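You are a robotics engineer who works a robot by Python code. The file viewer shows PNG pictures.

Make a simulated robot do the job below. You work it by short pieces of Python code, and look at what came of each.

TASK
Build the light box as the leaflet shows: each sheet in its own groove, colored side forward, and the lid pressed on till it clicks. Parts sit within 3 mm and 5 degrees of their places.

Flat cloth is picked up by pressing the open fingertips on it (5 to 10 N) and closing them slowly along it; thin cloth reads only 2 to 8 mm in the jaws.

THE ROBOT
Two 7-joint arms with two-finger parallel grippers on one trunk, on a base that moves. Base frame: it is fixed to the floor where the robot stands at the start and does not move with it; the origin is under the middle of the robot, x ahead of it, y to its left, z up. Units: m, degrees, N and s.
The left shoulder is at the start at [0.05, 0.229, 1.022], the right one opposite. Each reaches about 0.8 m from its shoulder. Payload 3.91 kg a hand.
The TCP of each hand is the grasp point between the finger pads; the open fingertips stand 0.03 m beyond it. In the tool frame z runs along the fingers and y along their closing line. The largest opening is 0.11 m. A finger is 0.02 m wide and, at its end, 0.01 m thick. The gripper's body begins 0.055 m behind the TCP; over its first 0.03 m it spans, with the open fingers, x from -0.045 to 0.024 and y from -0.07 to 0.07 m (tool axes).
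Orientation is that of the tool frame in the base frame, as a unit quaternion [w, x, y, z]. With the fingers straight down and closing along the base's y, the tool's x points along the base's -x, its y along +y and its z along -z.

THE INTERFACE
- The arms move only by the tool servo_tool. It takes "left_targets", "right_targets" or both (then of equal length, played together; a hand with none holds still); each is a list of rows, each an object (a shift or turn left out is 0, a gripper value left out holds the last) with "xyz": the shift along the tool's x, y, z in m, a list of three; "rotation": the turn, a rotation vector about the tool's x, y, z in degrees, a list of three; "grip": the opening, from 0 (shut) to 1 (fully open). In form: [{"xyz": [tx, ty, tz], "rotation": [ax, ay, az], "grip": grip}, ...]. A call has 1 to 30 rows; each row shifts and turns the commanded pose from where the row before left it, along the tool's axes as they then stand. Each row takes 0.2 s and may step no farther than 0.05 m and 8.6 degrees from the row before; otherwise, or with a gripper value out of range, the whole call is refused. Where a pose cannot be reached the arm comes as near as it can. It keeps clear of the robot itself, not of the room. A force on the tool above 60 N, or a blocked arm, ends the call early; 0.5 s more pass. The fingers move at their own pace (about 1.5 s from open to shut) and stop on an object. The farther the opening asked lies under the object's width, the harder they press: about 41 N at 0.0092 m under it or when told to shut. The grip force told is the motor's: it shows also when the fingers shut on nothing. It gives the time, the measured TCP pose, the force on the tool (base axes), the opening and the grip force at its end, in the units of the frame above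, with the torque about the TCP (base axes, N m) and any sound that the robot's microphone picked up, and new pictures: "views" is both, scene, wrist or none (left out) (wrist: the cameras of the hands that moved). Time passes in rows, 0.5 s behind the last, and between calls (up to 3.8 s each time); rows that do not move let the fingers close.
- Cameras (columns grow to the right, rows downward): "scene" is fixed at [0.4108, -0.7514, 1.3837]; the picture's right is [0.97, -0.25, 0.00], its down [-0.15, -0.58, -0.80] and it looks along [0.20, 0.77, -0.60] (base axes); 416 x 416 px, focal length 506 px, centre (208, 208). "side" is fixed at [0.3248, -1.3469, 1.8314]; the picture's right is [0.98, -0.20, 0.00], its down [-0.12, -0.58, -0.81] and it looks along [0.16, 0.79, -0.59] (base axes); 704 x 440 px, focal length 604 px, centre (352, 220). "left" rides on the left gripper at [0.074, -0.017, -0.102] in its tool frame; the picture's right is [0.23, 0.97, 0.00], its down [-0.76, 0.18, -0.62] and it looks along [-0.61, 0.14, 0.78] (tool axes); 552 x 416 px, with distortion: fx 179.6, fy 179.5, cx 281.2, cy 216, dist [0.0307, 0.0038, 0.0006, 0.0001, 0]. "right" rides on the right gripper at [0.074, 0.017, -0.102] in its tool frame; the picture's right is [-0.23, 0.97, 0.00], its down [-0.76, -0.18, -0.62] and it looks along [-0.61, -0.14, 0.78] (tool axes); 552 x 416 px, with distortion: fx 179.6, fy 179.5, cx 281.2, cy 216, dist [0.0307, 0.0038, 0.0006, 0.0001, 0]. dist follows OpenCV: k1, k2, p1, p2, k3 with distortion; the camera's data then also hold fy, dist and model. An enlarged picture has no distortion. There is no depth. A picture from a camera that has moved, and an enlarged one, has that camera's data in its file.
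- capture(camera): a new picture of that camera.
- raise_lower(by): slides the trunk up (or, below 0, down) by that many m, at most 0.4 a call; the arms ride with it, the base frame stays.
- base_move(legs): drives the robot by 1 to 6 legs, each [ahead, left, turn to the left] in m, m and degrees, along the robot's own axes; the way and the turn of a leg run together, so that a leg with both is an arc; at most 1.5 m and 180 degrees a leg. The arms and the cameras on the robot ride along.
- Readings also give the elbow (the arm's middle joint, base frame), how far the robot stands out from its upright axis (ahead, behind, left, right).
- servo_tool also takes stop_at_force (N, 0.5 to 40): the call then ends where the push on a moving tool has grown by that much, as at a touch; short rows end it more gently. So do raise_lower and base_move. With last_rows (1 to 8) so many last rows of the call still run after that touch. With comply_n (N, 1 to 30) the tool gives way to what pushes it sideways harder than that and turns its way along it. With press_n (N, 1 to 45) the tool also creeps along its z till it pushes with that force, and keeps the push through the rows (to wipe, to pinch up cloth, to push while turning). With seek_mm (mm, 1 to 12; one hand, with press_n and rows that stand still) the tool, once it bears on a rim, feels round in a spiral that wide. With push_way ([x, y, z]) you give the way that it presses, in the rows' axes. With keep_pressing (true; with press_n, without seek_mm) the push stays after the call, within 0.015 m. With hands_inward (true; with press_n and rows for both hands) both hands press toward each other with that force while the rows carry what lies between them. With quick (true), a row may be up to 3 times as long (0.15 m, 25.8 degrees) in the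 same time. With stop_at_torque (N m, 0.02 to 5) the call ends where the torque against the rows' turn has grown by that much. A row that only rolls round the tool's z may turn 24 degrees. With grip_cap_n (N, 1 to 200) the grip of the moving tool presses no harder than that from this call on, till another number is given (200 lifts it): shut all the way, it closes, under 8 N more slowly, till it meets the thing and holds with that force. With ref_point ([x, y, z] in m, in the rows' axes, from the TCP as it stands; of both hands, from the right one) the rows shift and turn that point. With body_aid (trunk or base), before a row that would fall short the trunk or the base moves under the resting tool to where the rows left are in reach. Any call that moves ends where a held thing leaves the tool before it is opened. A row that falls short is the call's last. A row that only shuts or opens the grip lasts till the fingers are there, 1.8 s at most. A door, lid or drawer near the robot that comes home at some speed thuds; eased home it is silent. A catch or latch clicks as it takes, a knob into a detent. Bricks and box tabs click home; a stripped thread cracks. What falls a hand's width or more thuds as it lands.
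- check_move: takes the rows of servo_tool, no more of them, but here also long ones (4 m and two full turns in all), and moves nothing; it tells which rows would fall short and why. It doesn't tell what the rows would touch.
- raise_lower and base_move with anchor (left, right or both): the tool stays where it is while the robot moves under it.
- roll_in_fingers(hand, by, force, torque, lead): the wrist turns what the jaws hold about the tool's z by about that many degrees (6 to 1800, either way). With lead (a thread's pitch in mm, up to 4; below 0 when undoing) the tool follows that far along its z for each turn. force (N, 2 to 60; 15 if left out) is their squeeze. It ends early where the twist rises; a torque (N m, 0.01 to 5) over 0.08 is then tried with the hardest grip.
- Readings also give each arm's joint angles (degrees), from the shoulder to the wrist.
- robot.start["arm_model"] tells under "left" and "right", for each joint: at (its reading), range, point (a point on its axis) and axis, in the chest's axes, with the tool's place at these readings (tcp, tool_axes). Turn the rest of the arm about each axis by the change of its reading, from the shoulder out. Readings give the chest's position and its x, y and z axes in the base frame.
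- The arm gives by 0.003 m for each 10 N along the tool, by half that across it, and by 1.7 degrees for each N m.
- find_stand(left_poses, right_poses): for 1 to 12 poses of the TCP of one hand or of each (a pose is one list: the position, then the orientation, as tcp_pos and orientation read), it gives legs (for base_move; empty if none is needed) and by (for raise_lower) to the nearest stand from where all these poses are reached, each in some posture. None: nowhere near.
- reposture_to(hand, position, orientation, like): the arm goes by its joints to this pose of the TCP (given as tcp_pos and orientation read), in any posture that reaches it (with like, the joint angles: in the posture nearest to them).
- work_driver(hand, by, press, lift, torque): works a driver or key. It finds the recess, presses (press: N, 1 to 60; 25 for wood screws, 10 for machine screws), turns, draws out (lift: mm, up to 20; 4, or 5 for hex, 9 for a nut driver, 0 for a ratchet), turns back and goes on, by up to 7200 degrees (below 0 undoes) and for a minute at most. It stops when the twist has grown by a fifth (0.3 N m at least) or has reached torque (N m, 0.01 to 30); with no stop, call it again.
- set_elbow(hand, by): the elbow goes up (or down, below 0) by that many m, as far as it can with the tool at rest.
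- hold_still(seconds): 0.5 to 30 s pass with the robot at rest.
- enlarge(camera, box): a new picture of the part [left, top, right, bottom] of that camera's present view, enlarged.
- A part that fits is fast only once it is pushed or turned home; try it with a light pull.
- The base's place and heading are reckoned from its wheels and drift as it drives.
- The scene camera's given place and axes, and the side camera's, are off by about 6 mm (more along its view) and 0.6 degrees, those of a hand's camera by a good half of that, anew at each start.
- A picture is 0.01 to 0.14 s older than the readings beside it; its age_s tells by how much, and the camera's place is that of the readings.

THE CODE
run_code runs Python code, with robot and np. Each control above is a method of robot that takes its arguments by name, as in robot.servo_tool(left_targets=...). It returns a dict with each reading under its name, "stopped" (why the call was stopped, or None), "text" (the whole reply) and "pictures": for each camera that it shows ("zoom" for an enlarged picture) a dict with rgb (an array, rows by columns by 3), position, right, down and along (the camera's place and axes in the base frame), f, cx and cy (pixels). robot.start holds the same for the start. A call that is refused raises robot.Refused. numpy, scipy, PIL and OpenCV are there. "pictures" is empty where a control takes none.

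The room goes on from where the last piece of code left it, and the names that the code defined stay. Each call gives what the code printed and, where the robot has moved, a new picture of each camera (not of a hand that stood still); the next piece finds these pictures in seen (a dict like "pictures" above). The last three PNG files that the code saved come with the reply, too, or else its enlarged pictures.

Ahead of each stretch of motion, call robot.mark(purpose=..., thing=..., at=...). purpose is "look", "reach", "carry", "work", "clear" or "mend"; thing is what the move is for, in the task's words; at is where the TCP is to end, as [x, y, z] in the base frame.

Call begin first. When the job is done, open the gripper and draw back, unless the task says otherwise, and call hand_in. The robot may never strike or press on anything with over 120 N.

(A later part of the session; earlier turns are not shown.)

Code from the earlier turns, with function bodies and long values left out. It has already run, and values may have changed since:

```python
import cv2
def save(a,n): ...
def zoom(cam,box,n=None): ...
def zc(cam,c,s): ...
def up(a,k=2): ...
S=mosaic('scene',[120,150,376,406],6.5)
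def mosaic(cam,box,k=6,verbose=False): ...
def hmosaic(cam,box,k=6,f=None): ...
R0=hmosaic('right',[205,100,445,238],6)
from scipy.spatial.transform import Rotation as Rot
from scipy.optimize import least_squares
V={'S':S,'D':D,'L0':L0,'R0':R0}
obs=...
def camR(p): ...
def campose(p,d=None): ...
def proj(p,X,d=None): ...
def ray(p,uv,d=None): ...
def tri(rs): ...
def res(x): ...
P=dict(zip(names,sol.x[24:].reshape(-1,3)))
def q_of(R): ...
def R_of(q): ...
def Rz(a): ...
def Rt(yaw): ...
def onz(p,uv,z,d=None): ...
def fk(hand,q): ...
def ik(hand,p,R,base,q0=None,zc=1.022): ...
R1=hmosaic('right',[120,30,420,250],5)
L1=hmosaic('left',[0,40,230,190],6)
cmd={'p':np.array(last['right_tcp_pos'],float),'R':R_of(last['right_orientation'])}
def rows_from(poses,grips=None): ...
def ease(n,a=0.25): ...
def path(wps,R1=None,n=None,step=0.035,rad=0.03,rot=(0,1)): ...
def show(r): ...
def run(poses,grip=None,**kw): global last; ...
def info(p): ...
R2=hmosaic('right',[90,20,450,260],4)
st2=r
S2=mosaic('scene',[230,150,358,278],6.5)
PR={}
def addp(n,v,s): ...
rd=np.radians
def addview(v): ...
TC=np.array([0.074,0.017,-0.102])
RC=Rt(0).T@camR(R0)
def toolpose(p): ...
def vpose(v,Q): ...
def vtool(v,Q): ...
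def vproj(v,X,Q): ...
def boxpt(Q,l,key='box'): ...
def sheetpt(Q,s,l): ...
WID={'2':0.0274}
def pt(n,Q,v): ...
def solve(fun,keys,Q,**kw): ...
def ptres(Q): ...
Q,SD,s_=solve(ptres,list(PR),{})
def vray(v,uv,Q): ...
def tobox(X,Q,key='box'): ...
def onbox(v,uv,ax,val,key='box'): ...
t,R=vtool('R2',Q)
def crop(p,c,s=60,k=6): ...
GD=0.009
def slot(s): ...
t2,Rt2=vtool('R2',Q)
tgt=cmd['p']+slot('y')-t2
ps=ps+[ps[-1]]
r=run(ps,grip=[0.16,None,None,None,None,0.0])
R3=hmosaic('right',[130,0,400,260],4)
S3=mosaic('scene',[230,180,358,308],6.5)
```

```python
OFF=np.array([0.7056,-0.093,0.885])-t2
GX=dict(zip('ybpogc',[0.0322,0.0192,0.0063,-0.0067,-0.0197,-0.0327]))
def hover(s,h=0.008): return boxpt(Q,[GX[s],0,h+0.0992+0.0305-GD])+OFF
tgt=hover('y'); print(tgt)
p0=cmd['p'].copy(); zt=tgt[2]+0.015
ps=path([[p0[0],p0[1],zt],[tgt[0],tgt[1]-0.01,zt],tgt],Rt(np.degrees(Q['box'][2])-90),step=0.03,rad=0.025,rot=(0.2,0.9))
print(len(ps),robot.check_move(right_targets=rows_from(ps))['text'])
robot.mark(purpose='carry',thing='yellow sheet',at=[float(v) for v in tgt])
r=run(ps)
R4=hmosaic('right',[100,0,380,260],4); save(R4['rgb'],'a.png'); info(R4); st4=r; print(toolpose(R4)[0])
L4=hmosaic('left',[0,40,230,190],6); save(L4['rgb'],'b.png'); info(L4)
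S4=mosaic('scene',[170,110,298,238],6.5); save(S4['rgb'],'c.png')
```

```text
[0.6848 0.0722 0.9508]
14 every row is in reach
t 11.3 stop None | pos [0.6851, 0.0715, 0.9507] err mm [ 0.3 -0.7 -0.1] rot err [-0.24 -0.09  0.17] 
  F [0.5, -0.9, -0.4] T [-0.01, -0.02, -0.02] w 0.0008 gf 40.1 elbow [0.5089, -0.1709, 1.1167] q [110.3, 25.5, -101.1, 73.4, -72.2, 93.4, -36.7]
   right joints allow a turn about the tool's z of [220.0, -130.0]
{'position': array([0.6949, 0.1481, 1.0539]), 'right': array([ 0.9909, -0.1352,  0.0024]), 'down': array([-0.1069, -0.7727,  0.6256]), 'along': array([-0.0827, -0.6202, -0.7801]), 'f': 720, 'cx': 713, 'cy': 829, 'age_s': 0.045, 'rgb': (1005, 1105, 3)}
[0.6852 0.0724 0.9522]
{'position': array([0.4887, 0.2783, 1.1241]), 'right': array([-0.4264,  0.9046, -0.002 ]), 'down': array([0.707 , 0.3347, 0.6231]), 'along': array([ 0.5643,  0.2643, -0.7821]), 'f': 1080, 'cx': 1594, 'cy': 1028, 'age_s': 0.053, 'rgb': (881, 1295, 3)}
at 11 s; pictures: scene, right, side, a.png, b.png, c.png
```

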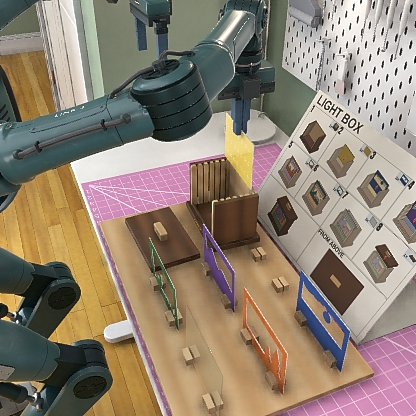

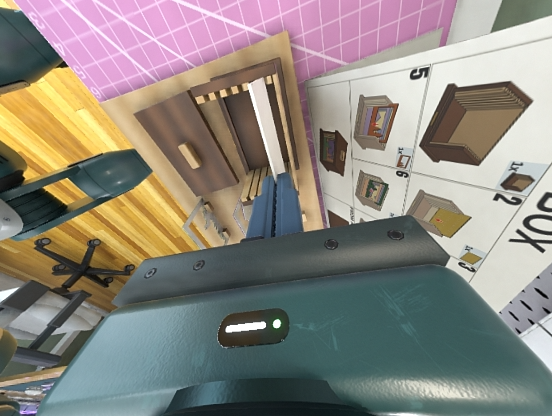

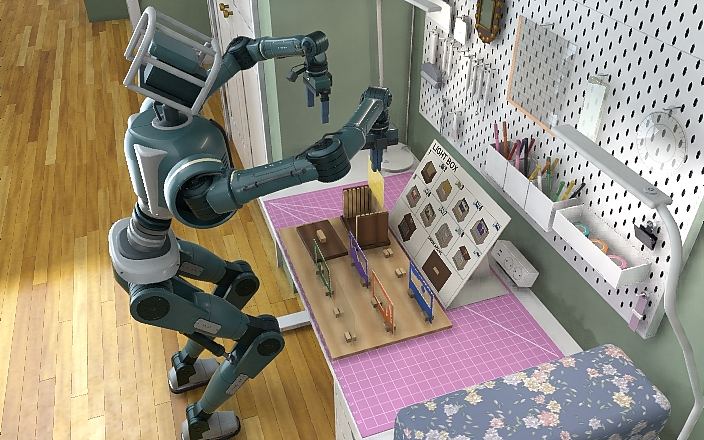

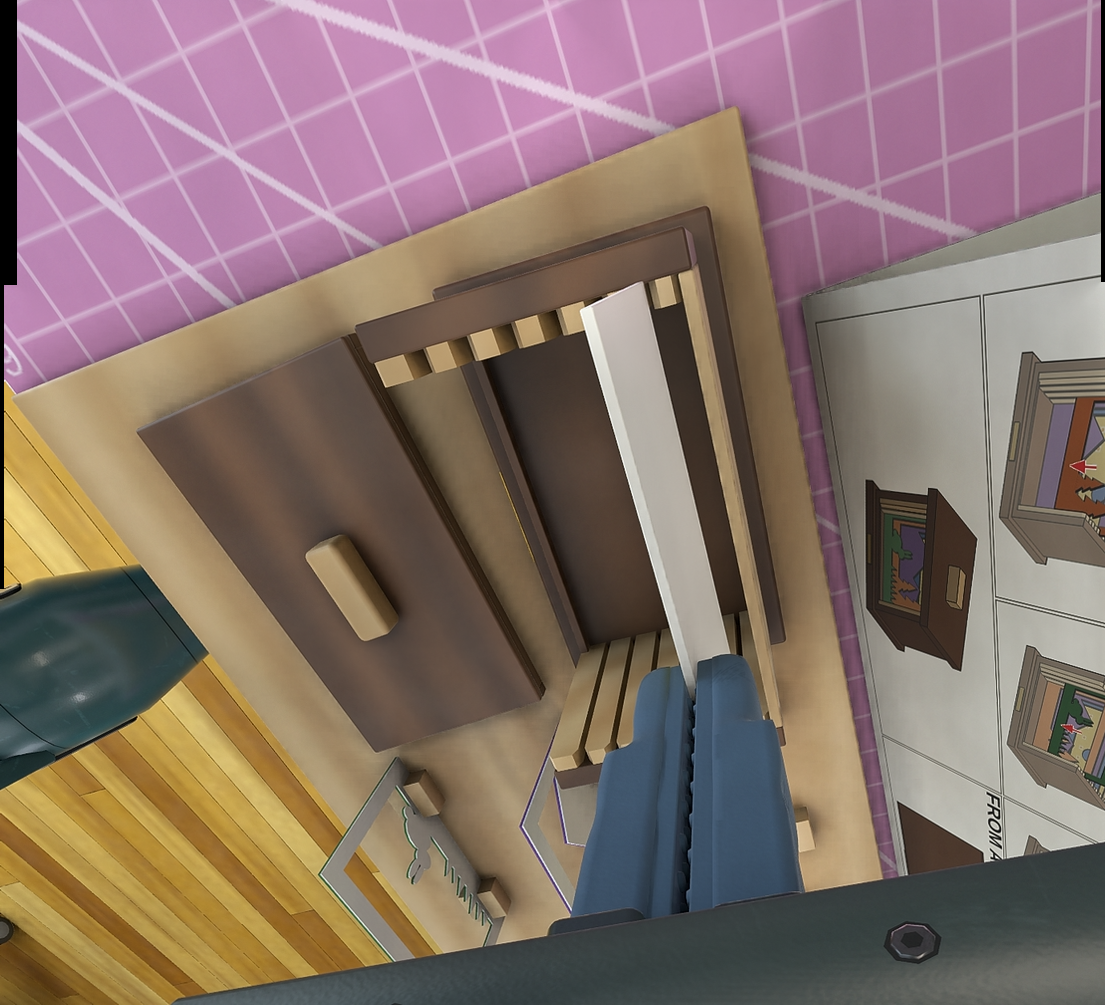

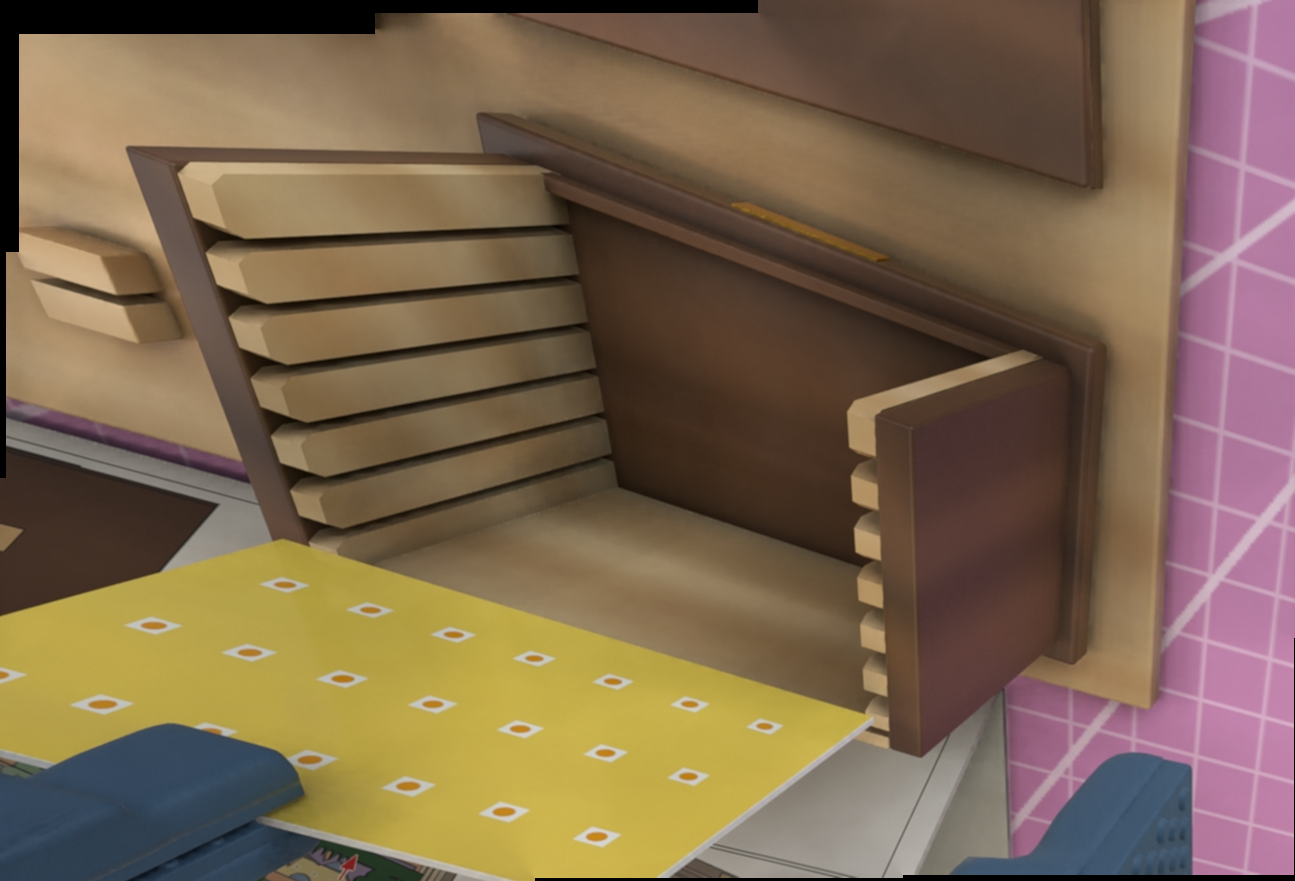

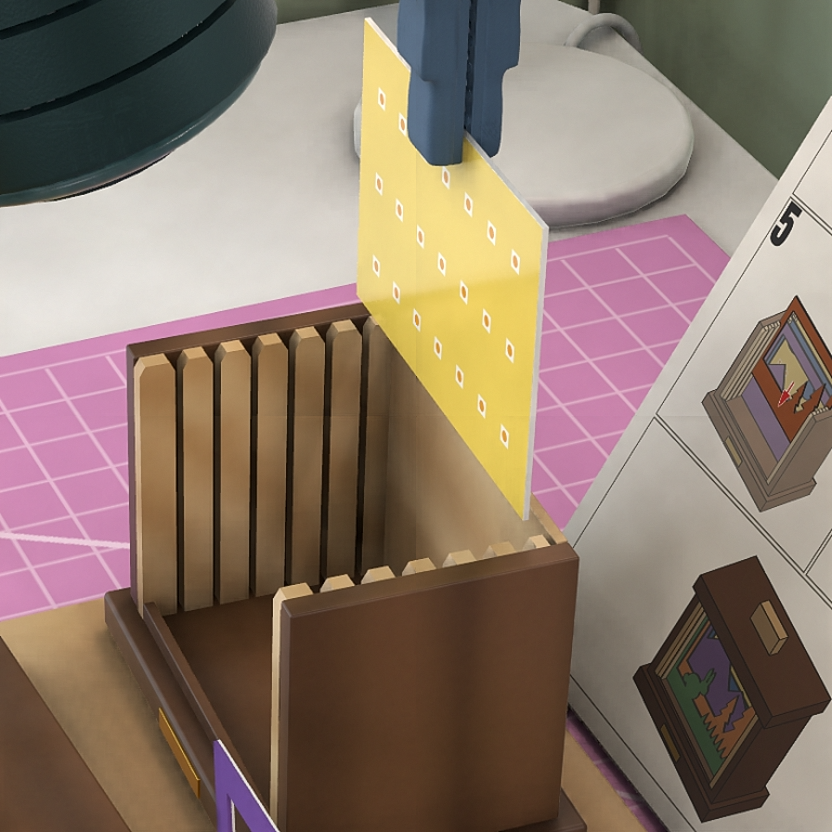

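```python
def addview(v): addp('n'+v,np.zeros(6),[.0007]*3+[rd(.1)]*3)
for v in ('L0','R0','R1','L1','R2','R4','L4'): addview(v)
V.update(R4=R4,L4=L4,S4=S4)
for v,n in (('S','LBR'),('D','LBR'),('L0','oBR'),('L0','LFR'),('L0','bBR')): obs[v].pop(n,None)
obs['R4']=dict(XFL=(356,325),XBL=(685,227),XfL=(371,363),XbL=(693,269),XFR=(560,789),XBR=(785,743),LFL=(137,431),LBL=(342,337),LBR=(540,699),LFR=(374,752),gBLb=(399,758),pTL=(520,826),hTL=(580,311),hTLb=(592,308),hBLb=(642,281))
obs['L4']=dict(XFR=(126,147),XFL=(912,427),XBL=(920,757),LBL=(1087,186),hBR=(283,539),hBL=(871,716))
obs['S4']=dict(hTL=(364,19),hTR=(542,228),hBL=(357,294),hBR=(523,520))
_pt=pt
def heldbox(Q,k,l):
    h=Q['h'+k]; return np.asarray(l)@Rot.from_rotvec(h[3:]).as_matrix().T+h[:3]
def pt(n,Q,v):
    if n[0]=='h':
        W,H,t,_=Q['sheet']; return boxpt(Q,heldbox(Q,v[1:],[t/2 if len(n)>3 else -t/2,W/2 if n[2]=='L' else -W/2,H if n[1]=='T' else 0]))
    return _pt(n,Q,v)
addp('h4',[.032,0,.008,0,0,0],[.01]*3+[.02]*3)
Q,SD,s_=solve(ptres,list(PR),Q)
for k in Q: print(k,Q[k],SD[k])
def report(vs=None):
  for v,o in obs.items():
    if vs and v not in vs: continue
    e=vproj(v,[pt(n,Q,v) for n in o],Q)-np.array(list(o.values())); print(v,np.sqrt((e**2).mean()).round(2),[(n,x.round(1)) for n,x in zip(o,e) if np.abs(x).max()>2.5])
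report()
print('held',Q['h4'][:3]*1000,np.degrees(Q['h4'][3:]), 'tool',vtool('R4',Q)[0],cmd['p'])
save(np.hstack([crop(R4,(640,290),60,6),crop(L4,(870,720),60,6)]),'a.png')
```

```text
camS [-0.0009 -0.0065 -0.0065  0.0005  0.0022 -0.0062] [0.0018 0.0015 0.0022 0.0013 0.0018 0.0016]
camD [ 0.0058  0.0029 -0.0014 -0.0032 -0.0025  0.0043] [0.0031 0.0023 0.0041 0.0013 0.0018 0.0017]
camL [-0.0014 -0.0049  0.0006  0.0029 -0.0044  0.0035] [0.0011 0.0012 0.0011 0.002  0.0021 0.0021]
camR [ 0.0022  0.0033 -0.0031 -0.0033  0.0009  0.0029] [0.0003 0.0006 0.0009 0.0014 0.0016 0.0019]
odo [-0.0004 -0.002   0.0064] [0.0009 0.0013 0.0018]
nL0 [-0.0003 -0.0005 -0.0001 -0.0005  0.0005 -0.0004] [0.0006 0.0007 0.0006 0.0014 0.0015 0.0015]
nR0 [ 0.0002  0.0005 -0.0001  0.0003 -0.001   0.0005] [0.0006 0.0007 0.0005 0.0014 0.0015 0.0015]
nR1 [ 0.0001 -0.0005  0.0002 -0.001  -0.0007 -0.0016] [0.0006 0.0006 0.0005 0.0014 0.0015 0.0013]
nL1 [ 0.0001  0.0001 -0.      0.0002 -0.     -0.0002] [0.0006 0.0005 0.0006 0.0014 0.0015 0.0014]
nR2 [-0.0007  0.0003 -0.0002  0.0004  0.0008  0.0009] [0.0005 0.0005 0.0005 0.0014 0.0014 0.0013]
sy [ 0.7057 -0.0942  0.1401  0.0239] [0.0006 0.0005 0.003  0.0035]
sb [ 0.7245 -0.2687  0.1405 -0.0356] [0.0008 0.0008 0.0032 0.0036]
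sp [ 0.5956 -0.1102  0.1408 -0.0386] [0.0005 0.0005 0.0028 0.0029]
so [ 0.6205 -0.2834  0.1413 -0.0347] [0.0007 0.0008 0.003  0.0034]
sg [ 0.4922 -0.1249  0.1393 -0.0321] [0.0006 0.0006 0.0027 0.0026]
sc [ 0.5231 -0.2974  0.1411  0.0366] [0.0008 0.0009 0.0033 0.005 ]
sheet [0.1379 0.0994 0.0018 0.8046] [0.0004 0.0003 0.0002 0.0011]
box [0.6537 0.0698 0.0886 0.8225 0.157  0.0914 0.0085] [0.0005 0.0005 0.0021 0.0011 0.0004 0.0003 0.0002]
lid [0.5177 0.0481 0.1839 0.7174 0.1684 0.1022] [0.0006 0.0006 0.0024 0.0013 0.0005 0.0004]
fing [0.0096 0.0304 0.0009] [0.0002 0.0009 0.0002]
nR4 [ 0.0005 -0.      0.0002  0.0007 -0.0016 -0.0003] [0.0005 0.0005 0.0005 0.0015 0.0016 0.0013]
nL4 [-0.0001  0.0003 -0.0001  0.0001 -0.0001 -0.0002] [0.0006 0.0006 0.0006 0.0014 0.0015 0.0014]
h4 [ 0.0325  0.0016  0.0091  0.0009 -0.0037  0.0045] [0.0003 0.0002 0.0003 0.0023 0.0032 0.0026]
S 1.08 [('XFR', array([ 3.9, -0. ])), ('XBR', array([-0. ,  2.8]))]
D 0.82 [('LFR', array([ 0.3, -2.8]))]
L0 0.69 []
R0 1.1 [('LFR', array([2.1, 4.2]))]
R1 0.82 []
L1 0.64 []
R2 0.98 [('pTL', array([ 3. , -0.4]))]
S2 0.61 []
R4 0.84 []
L4 0.64 []
S4 0.65 []
held [32.4854  1.56    9.1443] [ 0.0489 -0.2137  0.2582] tool [0.6857 0.0724 0.9524] [0.6848 0.0722 0.9508]
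at 11 s; pictures: a.png
```

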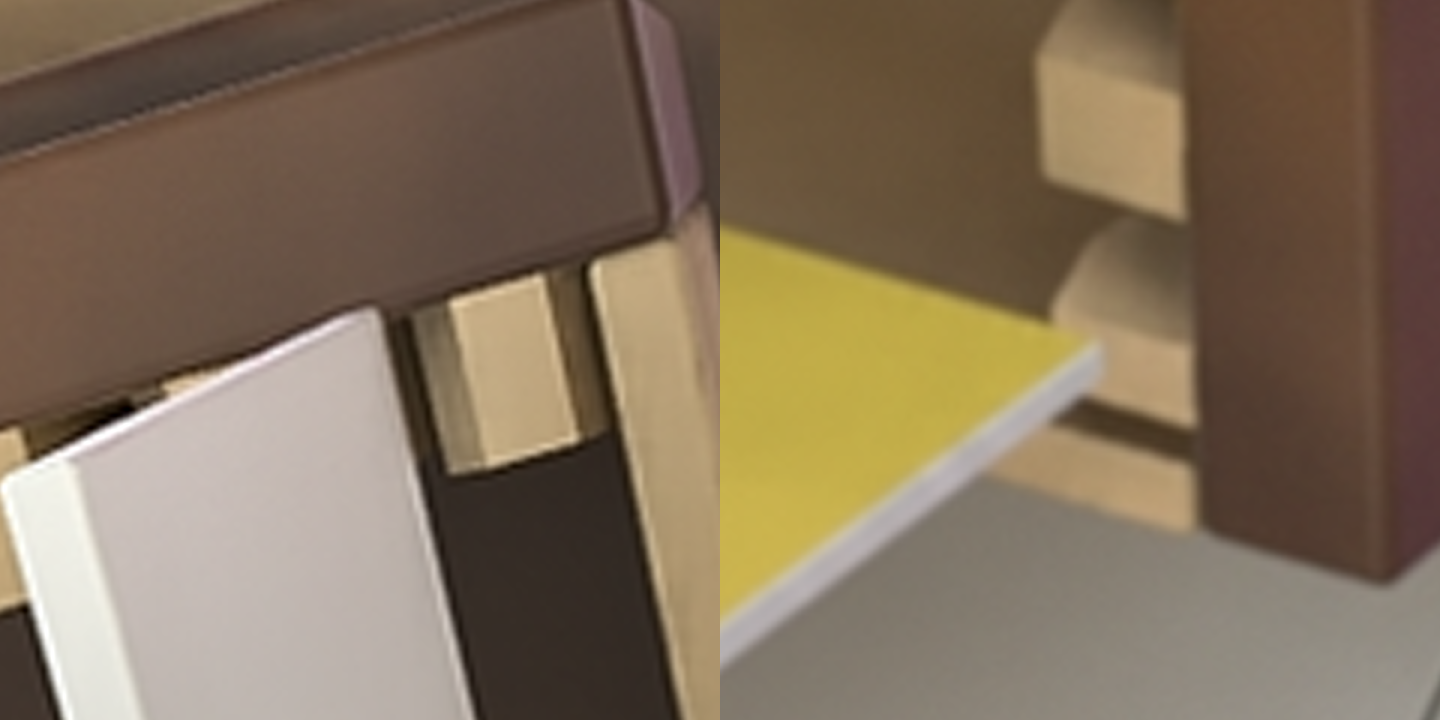

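```python
def insert(s,h,down,name):
    Rb=Rz(np.degrees(Q['box'][2]))
    d=Rb@np.array([GX[s]-h[0],-h[1],0])
    R1_=Rz(-np.degrees(h[5]))@cmd['R']
    p0=cmd['p'].copy()
    zs=[0.002,0.005,0.009]+list(np.linspace(0.009,down,19)[1:])
    ps=[(p0+d-[0,0,z],R1_) for z in zs]
    robot.mark(purpose='carry',thing=name,at=[float(v) for v in ps[-1][0]])
    return run(ps,stop_at_force=4)
r=insert('y',Q['h4'],0.0975,'yellow sheet')
R5=hmosaic('right',[100,0,380,260],4); save(R5['rgb'],'a.png'); print(toolpose(R5)[0])
L5=hmosaic('left',[0,40,230,190],6); save(L5['rgb'],'b.png')
S5=mosaic('scene',[170,110,298,238],6.5); save(S5['rgb'],'c.png')
```

```text
t 12.8 stop stopped in row 5 (right hand): the force on the tool changed by as much as was asked; the commanded pose now lies on the row's line, as far along as the tool got | pos [0.6843, 0.0709, 0.9438] err mm [0. 0. 0.] rot err [-0.24 -0.09 -0.05] 
  F [-0.7, 0.0, -0.3] T [0.04, 0.03, 0.02] w 0.0008 gf 39.6 elbow [0.5149, -0.1756, 1.1144] q [109.6, 26.3, -101.3, 74.6, -72.7, 92.5, -35.9]
   right joints allow a turn about the tool's z of [220.0, -130.0]
   stopped in row 5 (right hand) the force on the tool changed by as much as was asked; the commanded pose now lies on the row's line, as far along as the tool got
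[0.685  0.069  0.9425]
at 13 s; pictures: scene, right, side, a.png, b.png, c.png
```

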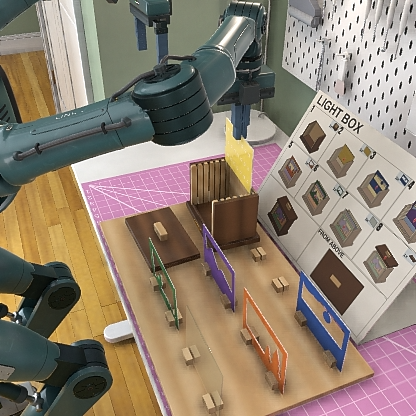

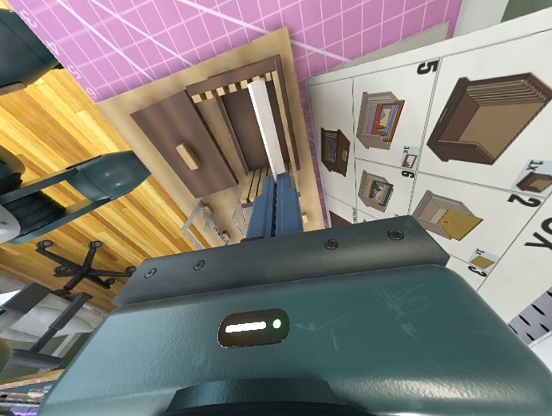

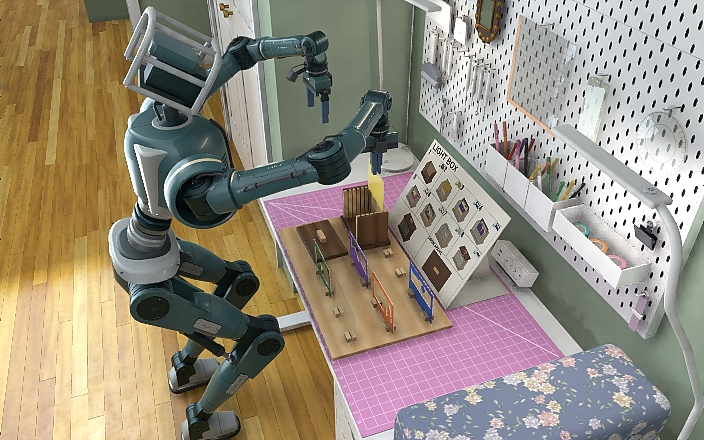

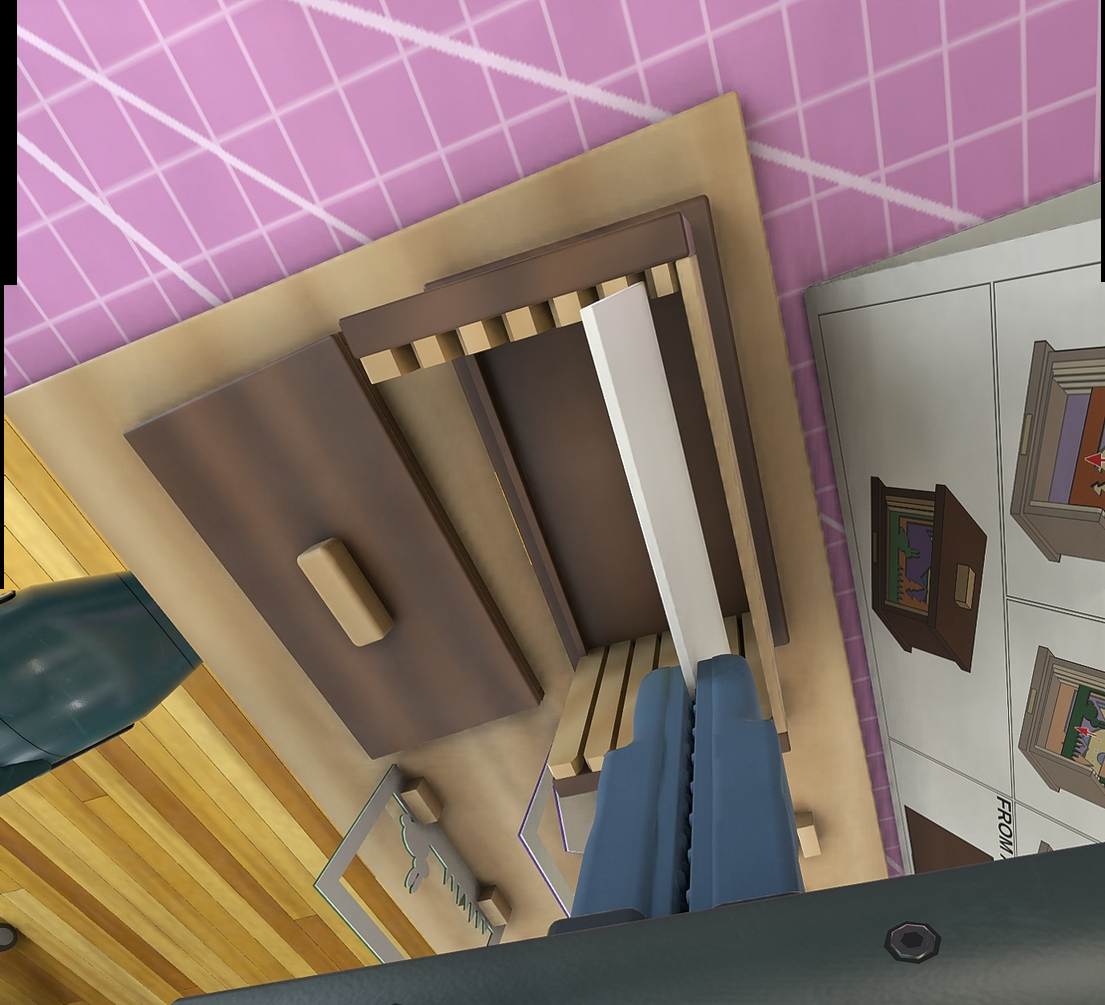

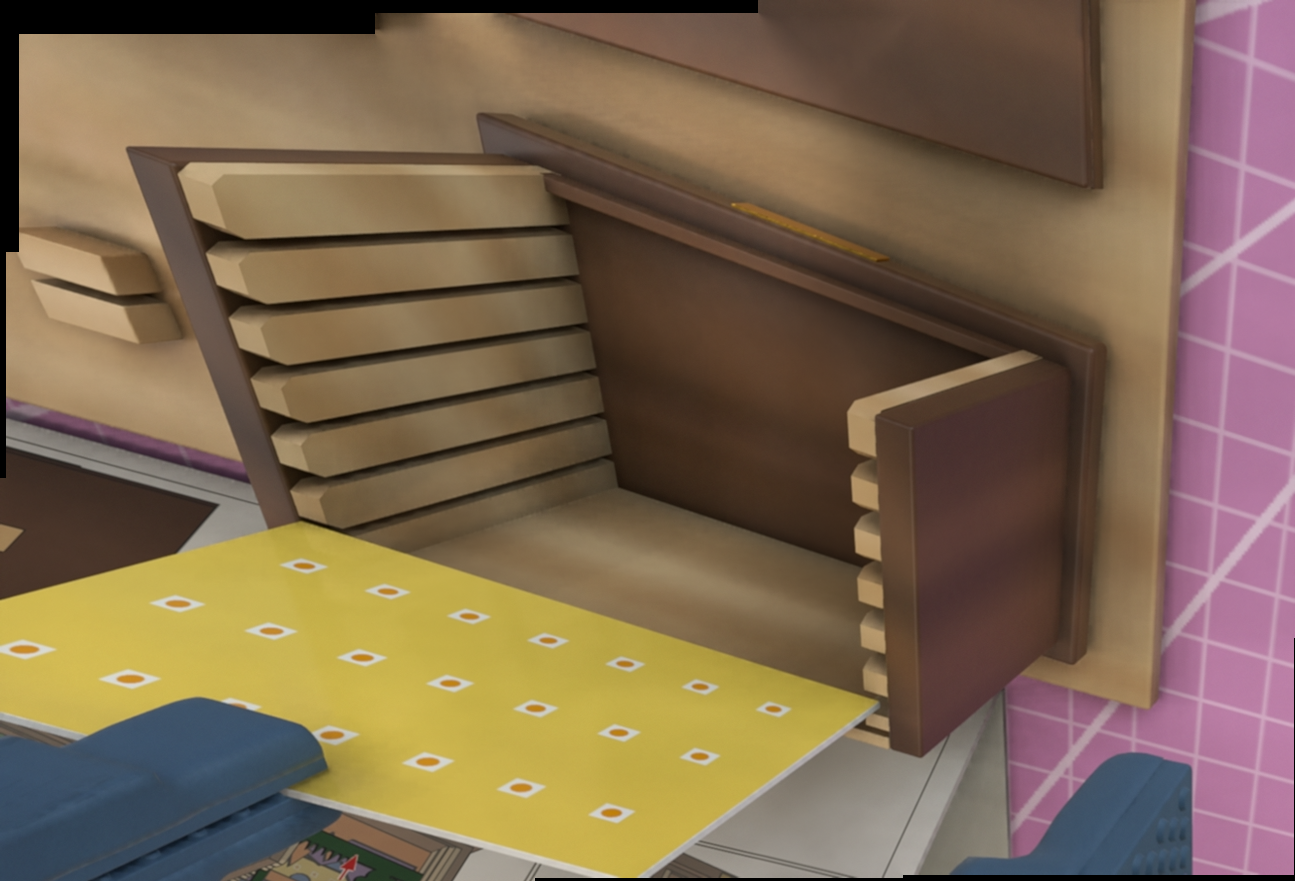

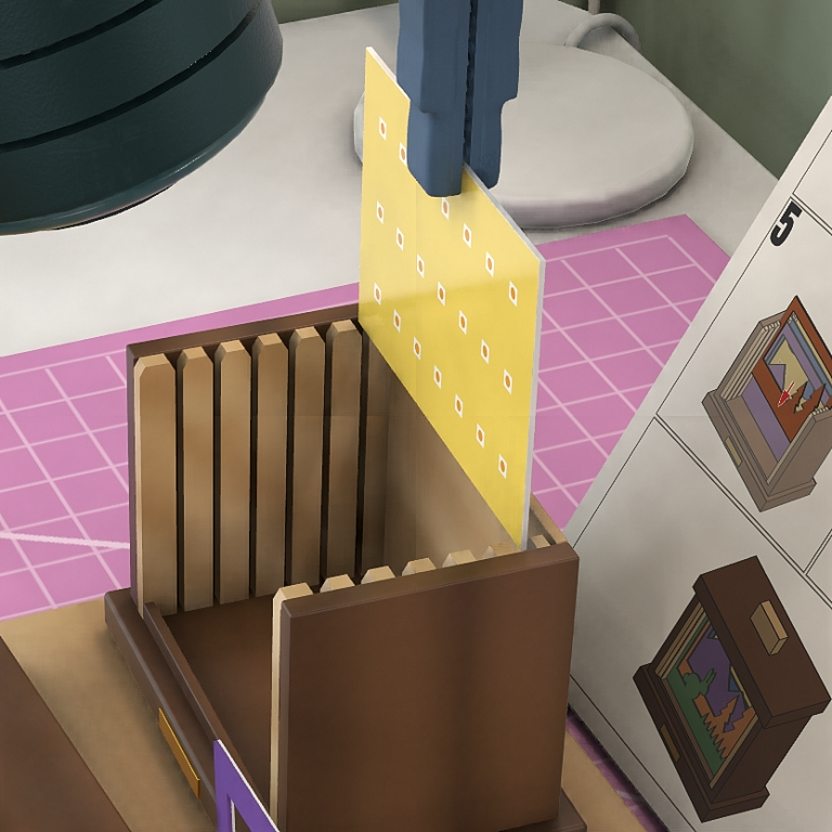

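```python
V.update(R5=R5,L5=L5,S5=S5); addview('R5'); addview('L5')
obs['R5']=dict(XFL=(339,319),XBL=(683,211),XfL=(355,359),XbL=(692,256),XFR=(556,798),XBR=(790,749),LFL=(124,433),LBL=(333,335),LBR=(538,703),LFR=(370,759),hTL=(580,311),hTLb=(592,308),hBLb=(642,281))
obs['L5']=dict(XFR=(126,147),XFL=(912,427),XBL=(920,757),LBL=(1087,186),hBR=(300,521),hBL=(879,700))
obs['S5']=dict(hTL=(367,47),hTR=(539,262),hBL=(359,322),hBR=(521,552))
addp('h5',[.032,0,.0,0,0,0],[.01]*3+[.02]*3)
Q,SD,s_=solve(ptres,list(PR),Q)
report(['R5','L5','S5'])
for k in '45': print('held',Q['h'+k][:3]*1000,np.degrees(Q['h'+k][3:]), 'tool',vtool('R'+k,Q)[0])
print(Q['box'],Q['sheet'])
a=zoom('scene',[240,185,262,207])['rgb']; b=zoom('side',[376,204,394,216])['rgb']
save(np.hstack([crop(R5,(640,280),60,6),crop(L5,(300,520),60,6)]),'a.png')
save(np.hstack([cv2.resize(a,(660,660)),up(b,1.5)]),'b.png')
```

```text
R5 1.17 [('XFR', array([ 3. , -0.4]))]
L5 0.52 []
S5 0.86 []
held [32.4552  1.5328  9.127 ] [ 0.0677 -0.2167  0.2661] tool [0.6856 0.0722 0.9523]
held [31.6358 -1.1906  0.1768] [ 0.0597 -0.1669 -0.2765] tool [0.6851 0.0694 0.943 ]
[0.6536 0.0697 0.0882 0.8223 0.1569 0.0915 0.0085] [0.1379 0.0996 0.0018 0.8045]
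at 13 s; pictures: a.png, b.png
```

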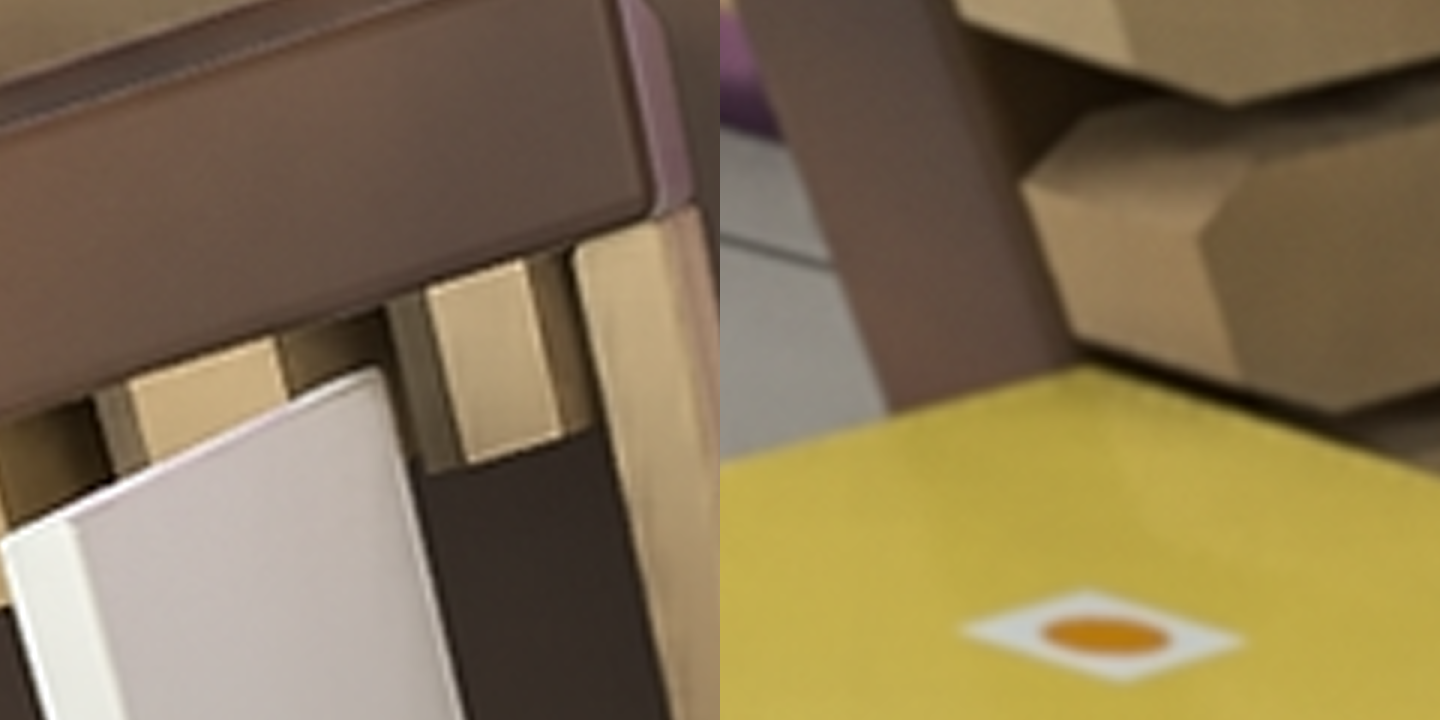

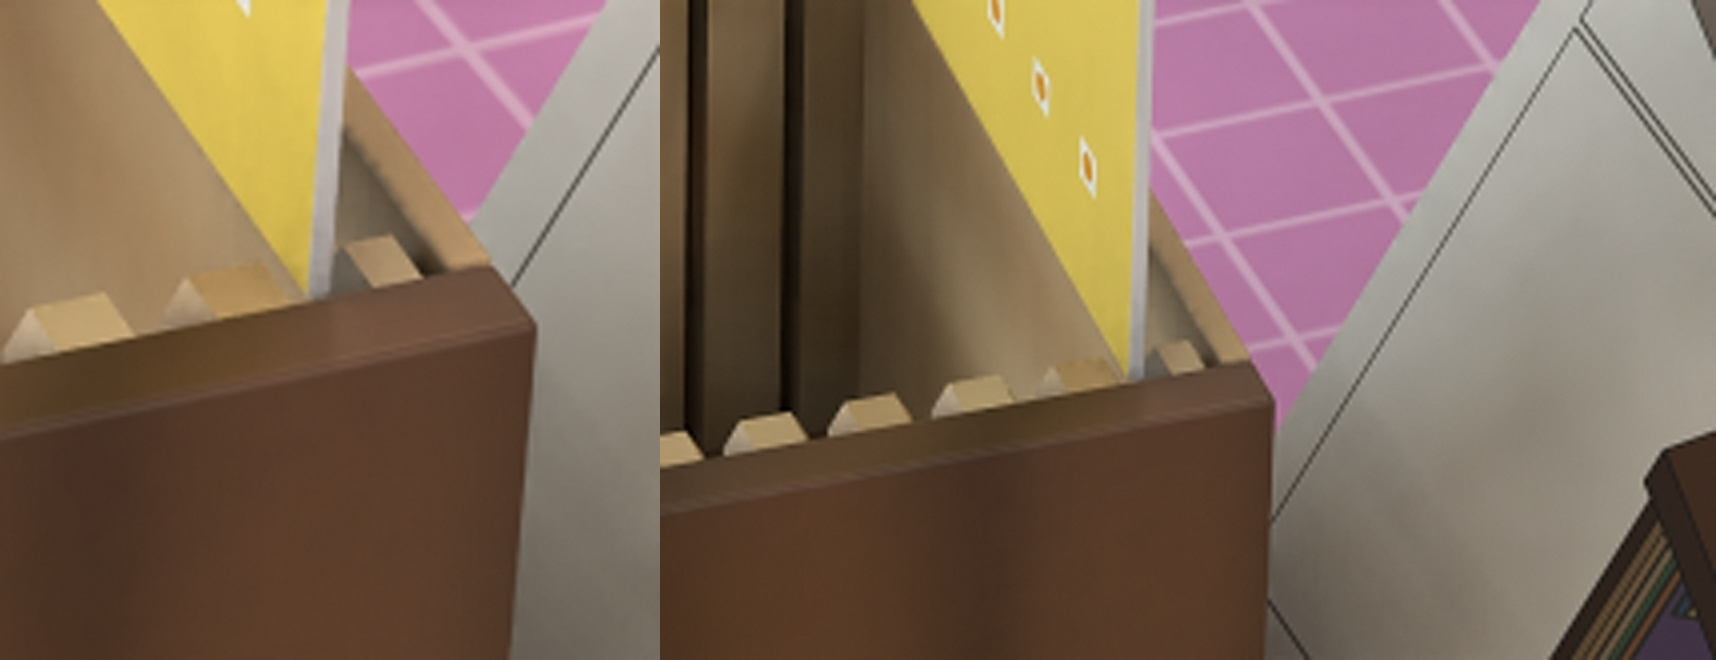

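```python
Rb=Rz(np.degrees(Q['box'][2]))
p0=cmd['p'].copy(); d=Rb@np.array([0.0003,0.0007,0]); R1_=Rz(0.1)@cmd['R']
zs=[-0.0003,0.001,0.004]+list(np.linspace(0.004,0.0883,18)[1:])
ps=[(p0+d-[0,0,z],R1_) for z in zs]
robot.mark(purpose='carry',thing='yellow sheet',at=[float(v) for v in ps[-1][0]])
r=run(ps,stop_at_force=4)
def look3(tag=None):
    a=hmosaic('right',[100,0,380,260],4); b=hmosaic('left',[0,40,230,190],6); c=mosaic('scene',[170,110,298,238],6.5)
    print('cam tool',toolpose(a)[0],a['cx'],a['cy'],b['cx'],b['cy'])
    if tag:
        V['R'+tag],V['L'+tag],V['S'+tag]=a,b,c
    return a,b,c
a,b,c=look3('6')
save(a['rgb'][150:850,250:900],'a.png'); save(b['rgb'][100:,:1150],'b.png'); save(c['rgb'][150:700,50:650],'c.png')
```

```text
t 17.1 stop None | pos [0.6844, 0.0701, 0.855] err mm [-0.1 -1.5 -0.5] rot err [-0.01  0.16  0.09] 
  F [2.4, 0.7, -0.2] T [-0.02, -0.04, 0.13] w 0.0008 gf 39.6 elbow [0.5207, -0.1779, 1.0712] q [101.5, 27.4, -104.0, 78.1, -78.1, 84.0, -34.2]
   right joints allow a turn about the tool's z of [210.0, -130.0]
cam tool [0.6845 0.0691 0.8558] 713 829 1594 1028
at 17 s; pictures: scene, right, side, a.png, b.png, c.png
```

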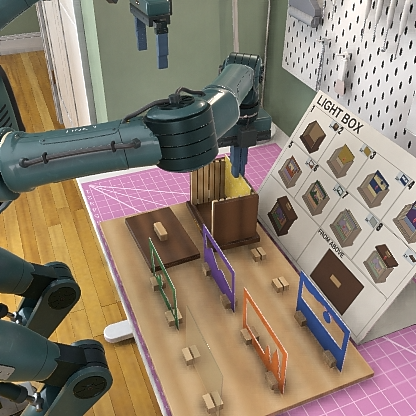

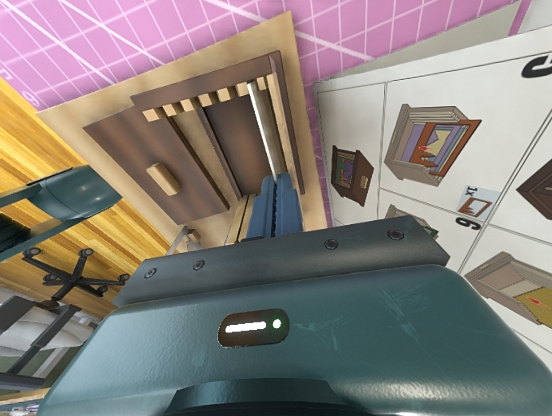

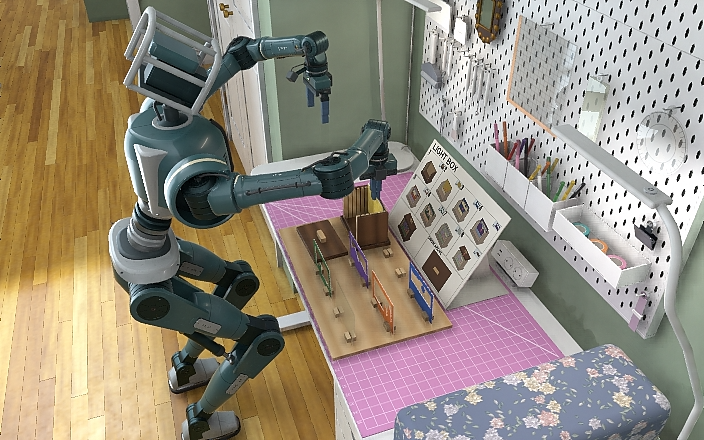

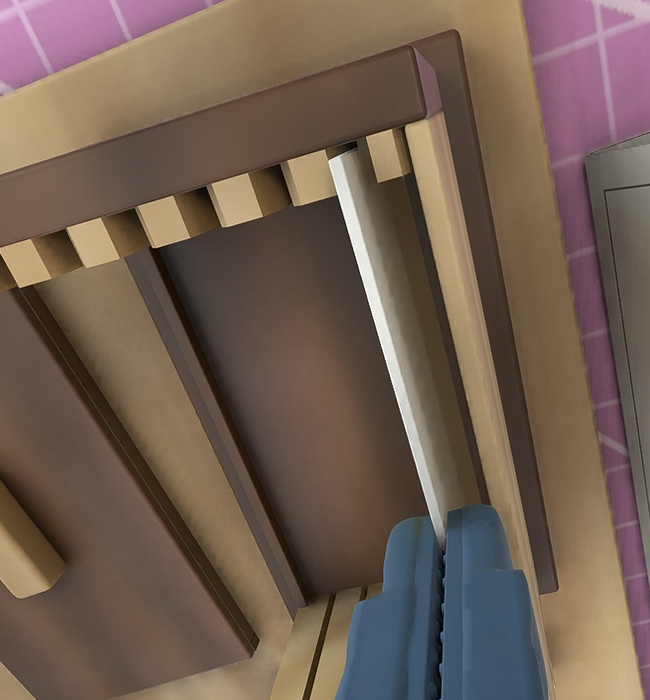

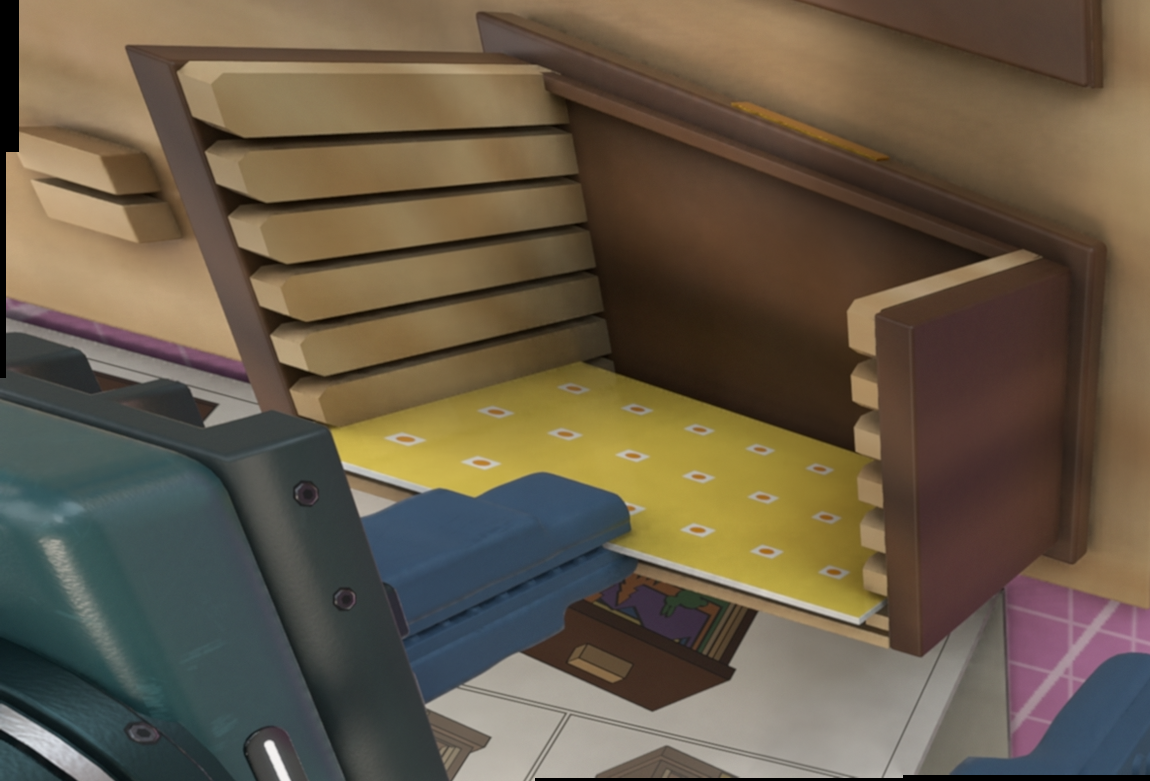

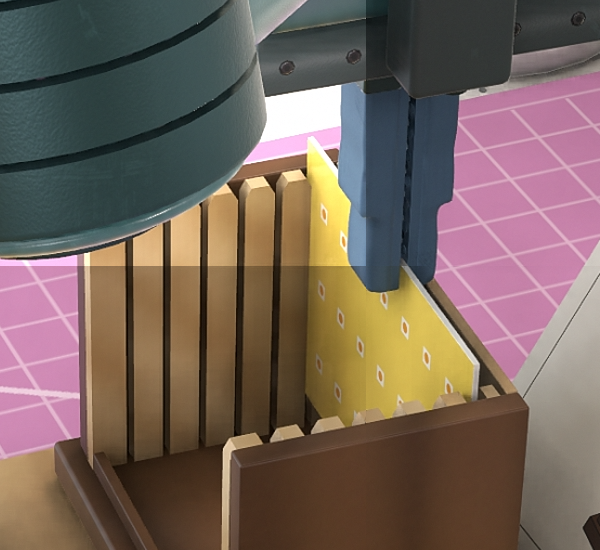

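```python
def release(name):
    robot.mark(purpose='clear',thing=name,at=[float(v) for v in cmd['p']])
    return run([(cmd['p'],cmd['R'])],grip=0.18)
r=release('yellow sheet')
a,b,c=look3('7')
def save3(a,b,c):
    save(np.hstack([a['rgb'][150:850,250:900],cv2.resize(c['rgb'][150:700,50:650],(764,700),interpolation=cv2.INTER_CUBIC)]),'a.png'); save(b['rgb'][100:,:1150],'b.png')
save3(a,b,c)
```

```text
t 18.3 stop None | pos [0.6844, 0.0701, 0.8549] err mm [-0.1 -1.5 -0.6] rot err [-0.17  0.16  0.09] 
  F [0.5, -0.6, 0.4] T [-0.03, -0.01, 0.0] w 0.0198 gf 0.0 elbow [0.5207, -0.1779, 1.0712] q [101.5, 27.4, -104.0, 78.0, -78.2, 84.0, -34.2]
   left_mean force [-0.08, 0.09, 0.07]
   right_mean force [0.45, -0.03, 0.06]
   right joints allow a turn about the tool's z of [210.0, -130.0]
cam tool [0.6844 0.0691 0.8558] 713 829 1594 1028
at 18 s; pictures: scene, right, side, a.png, b.png
```

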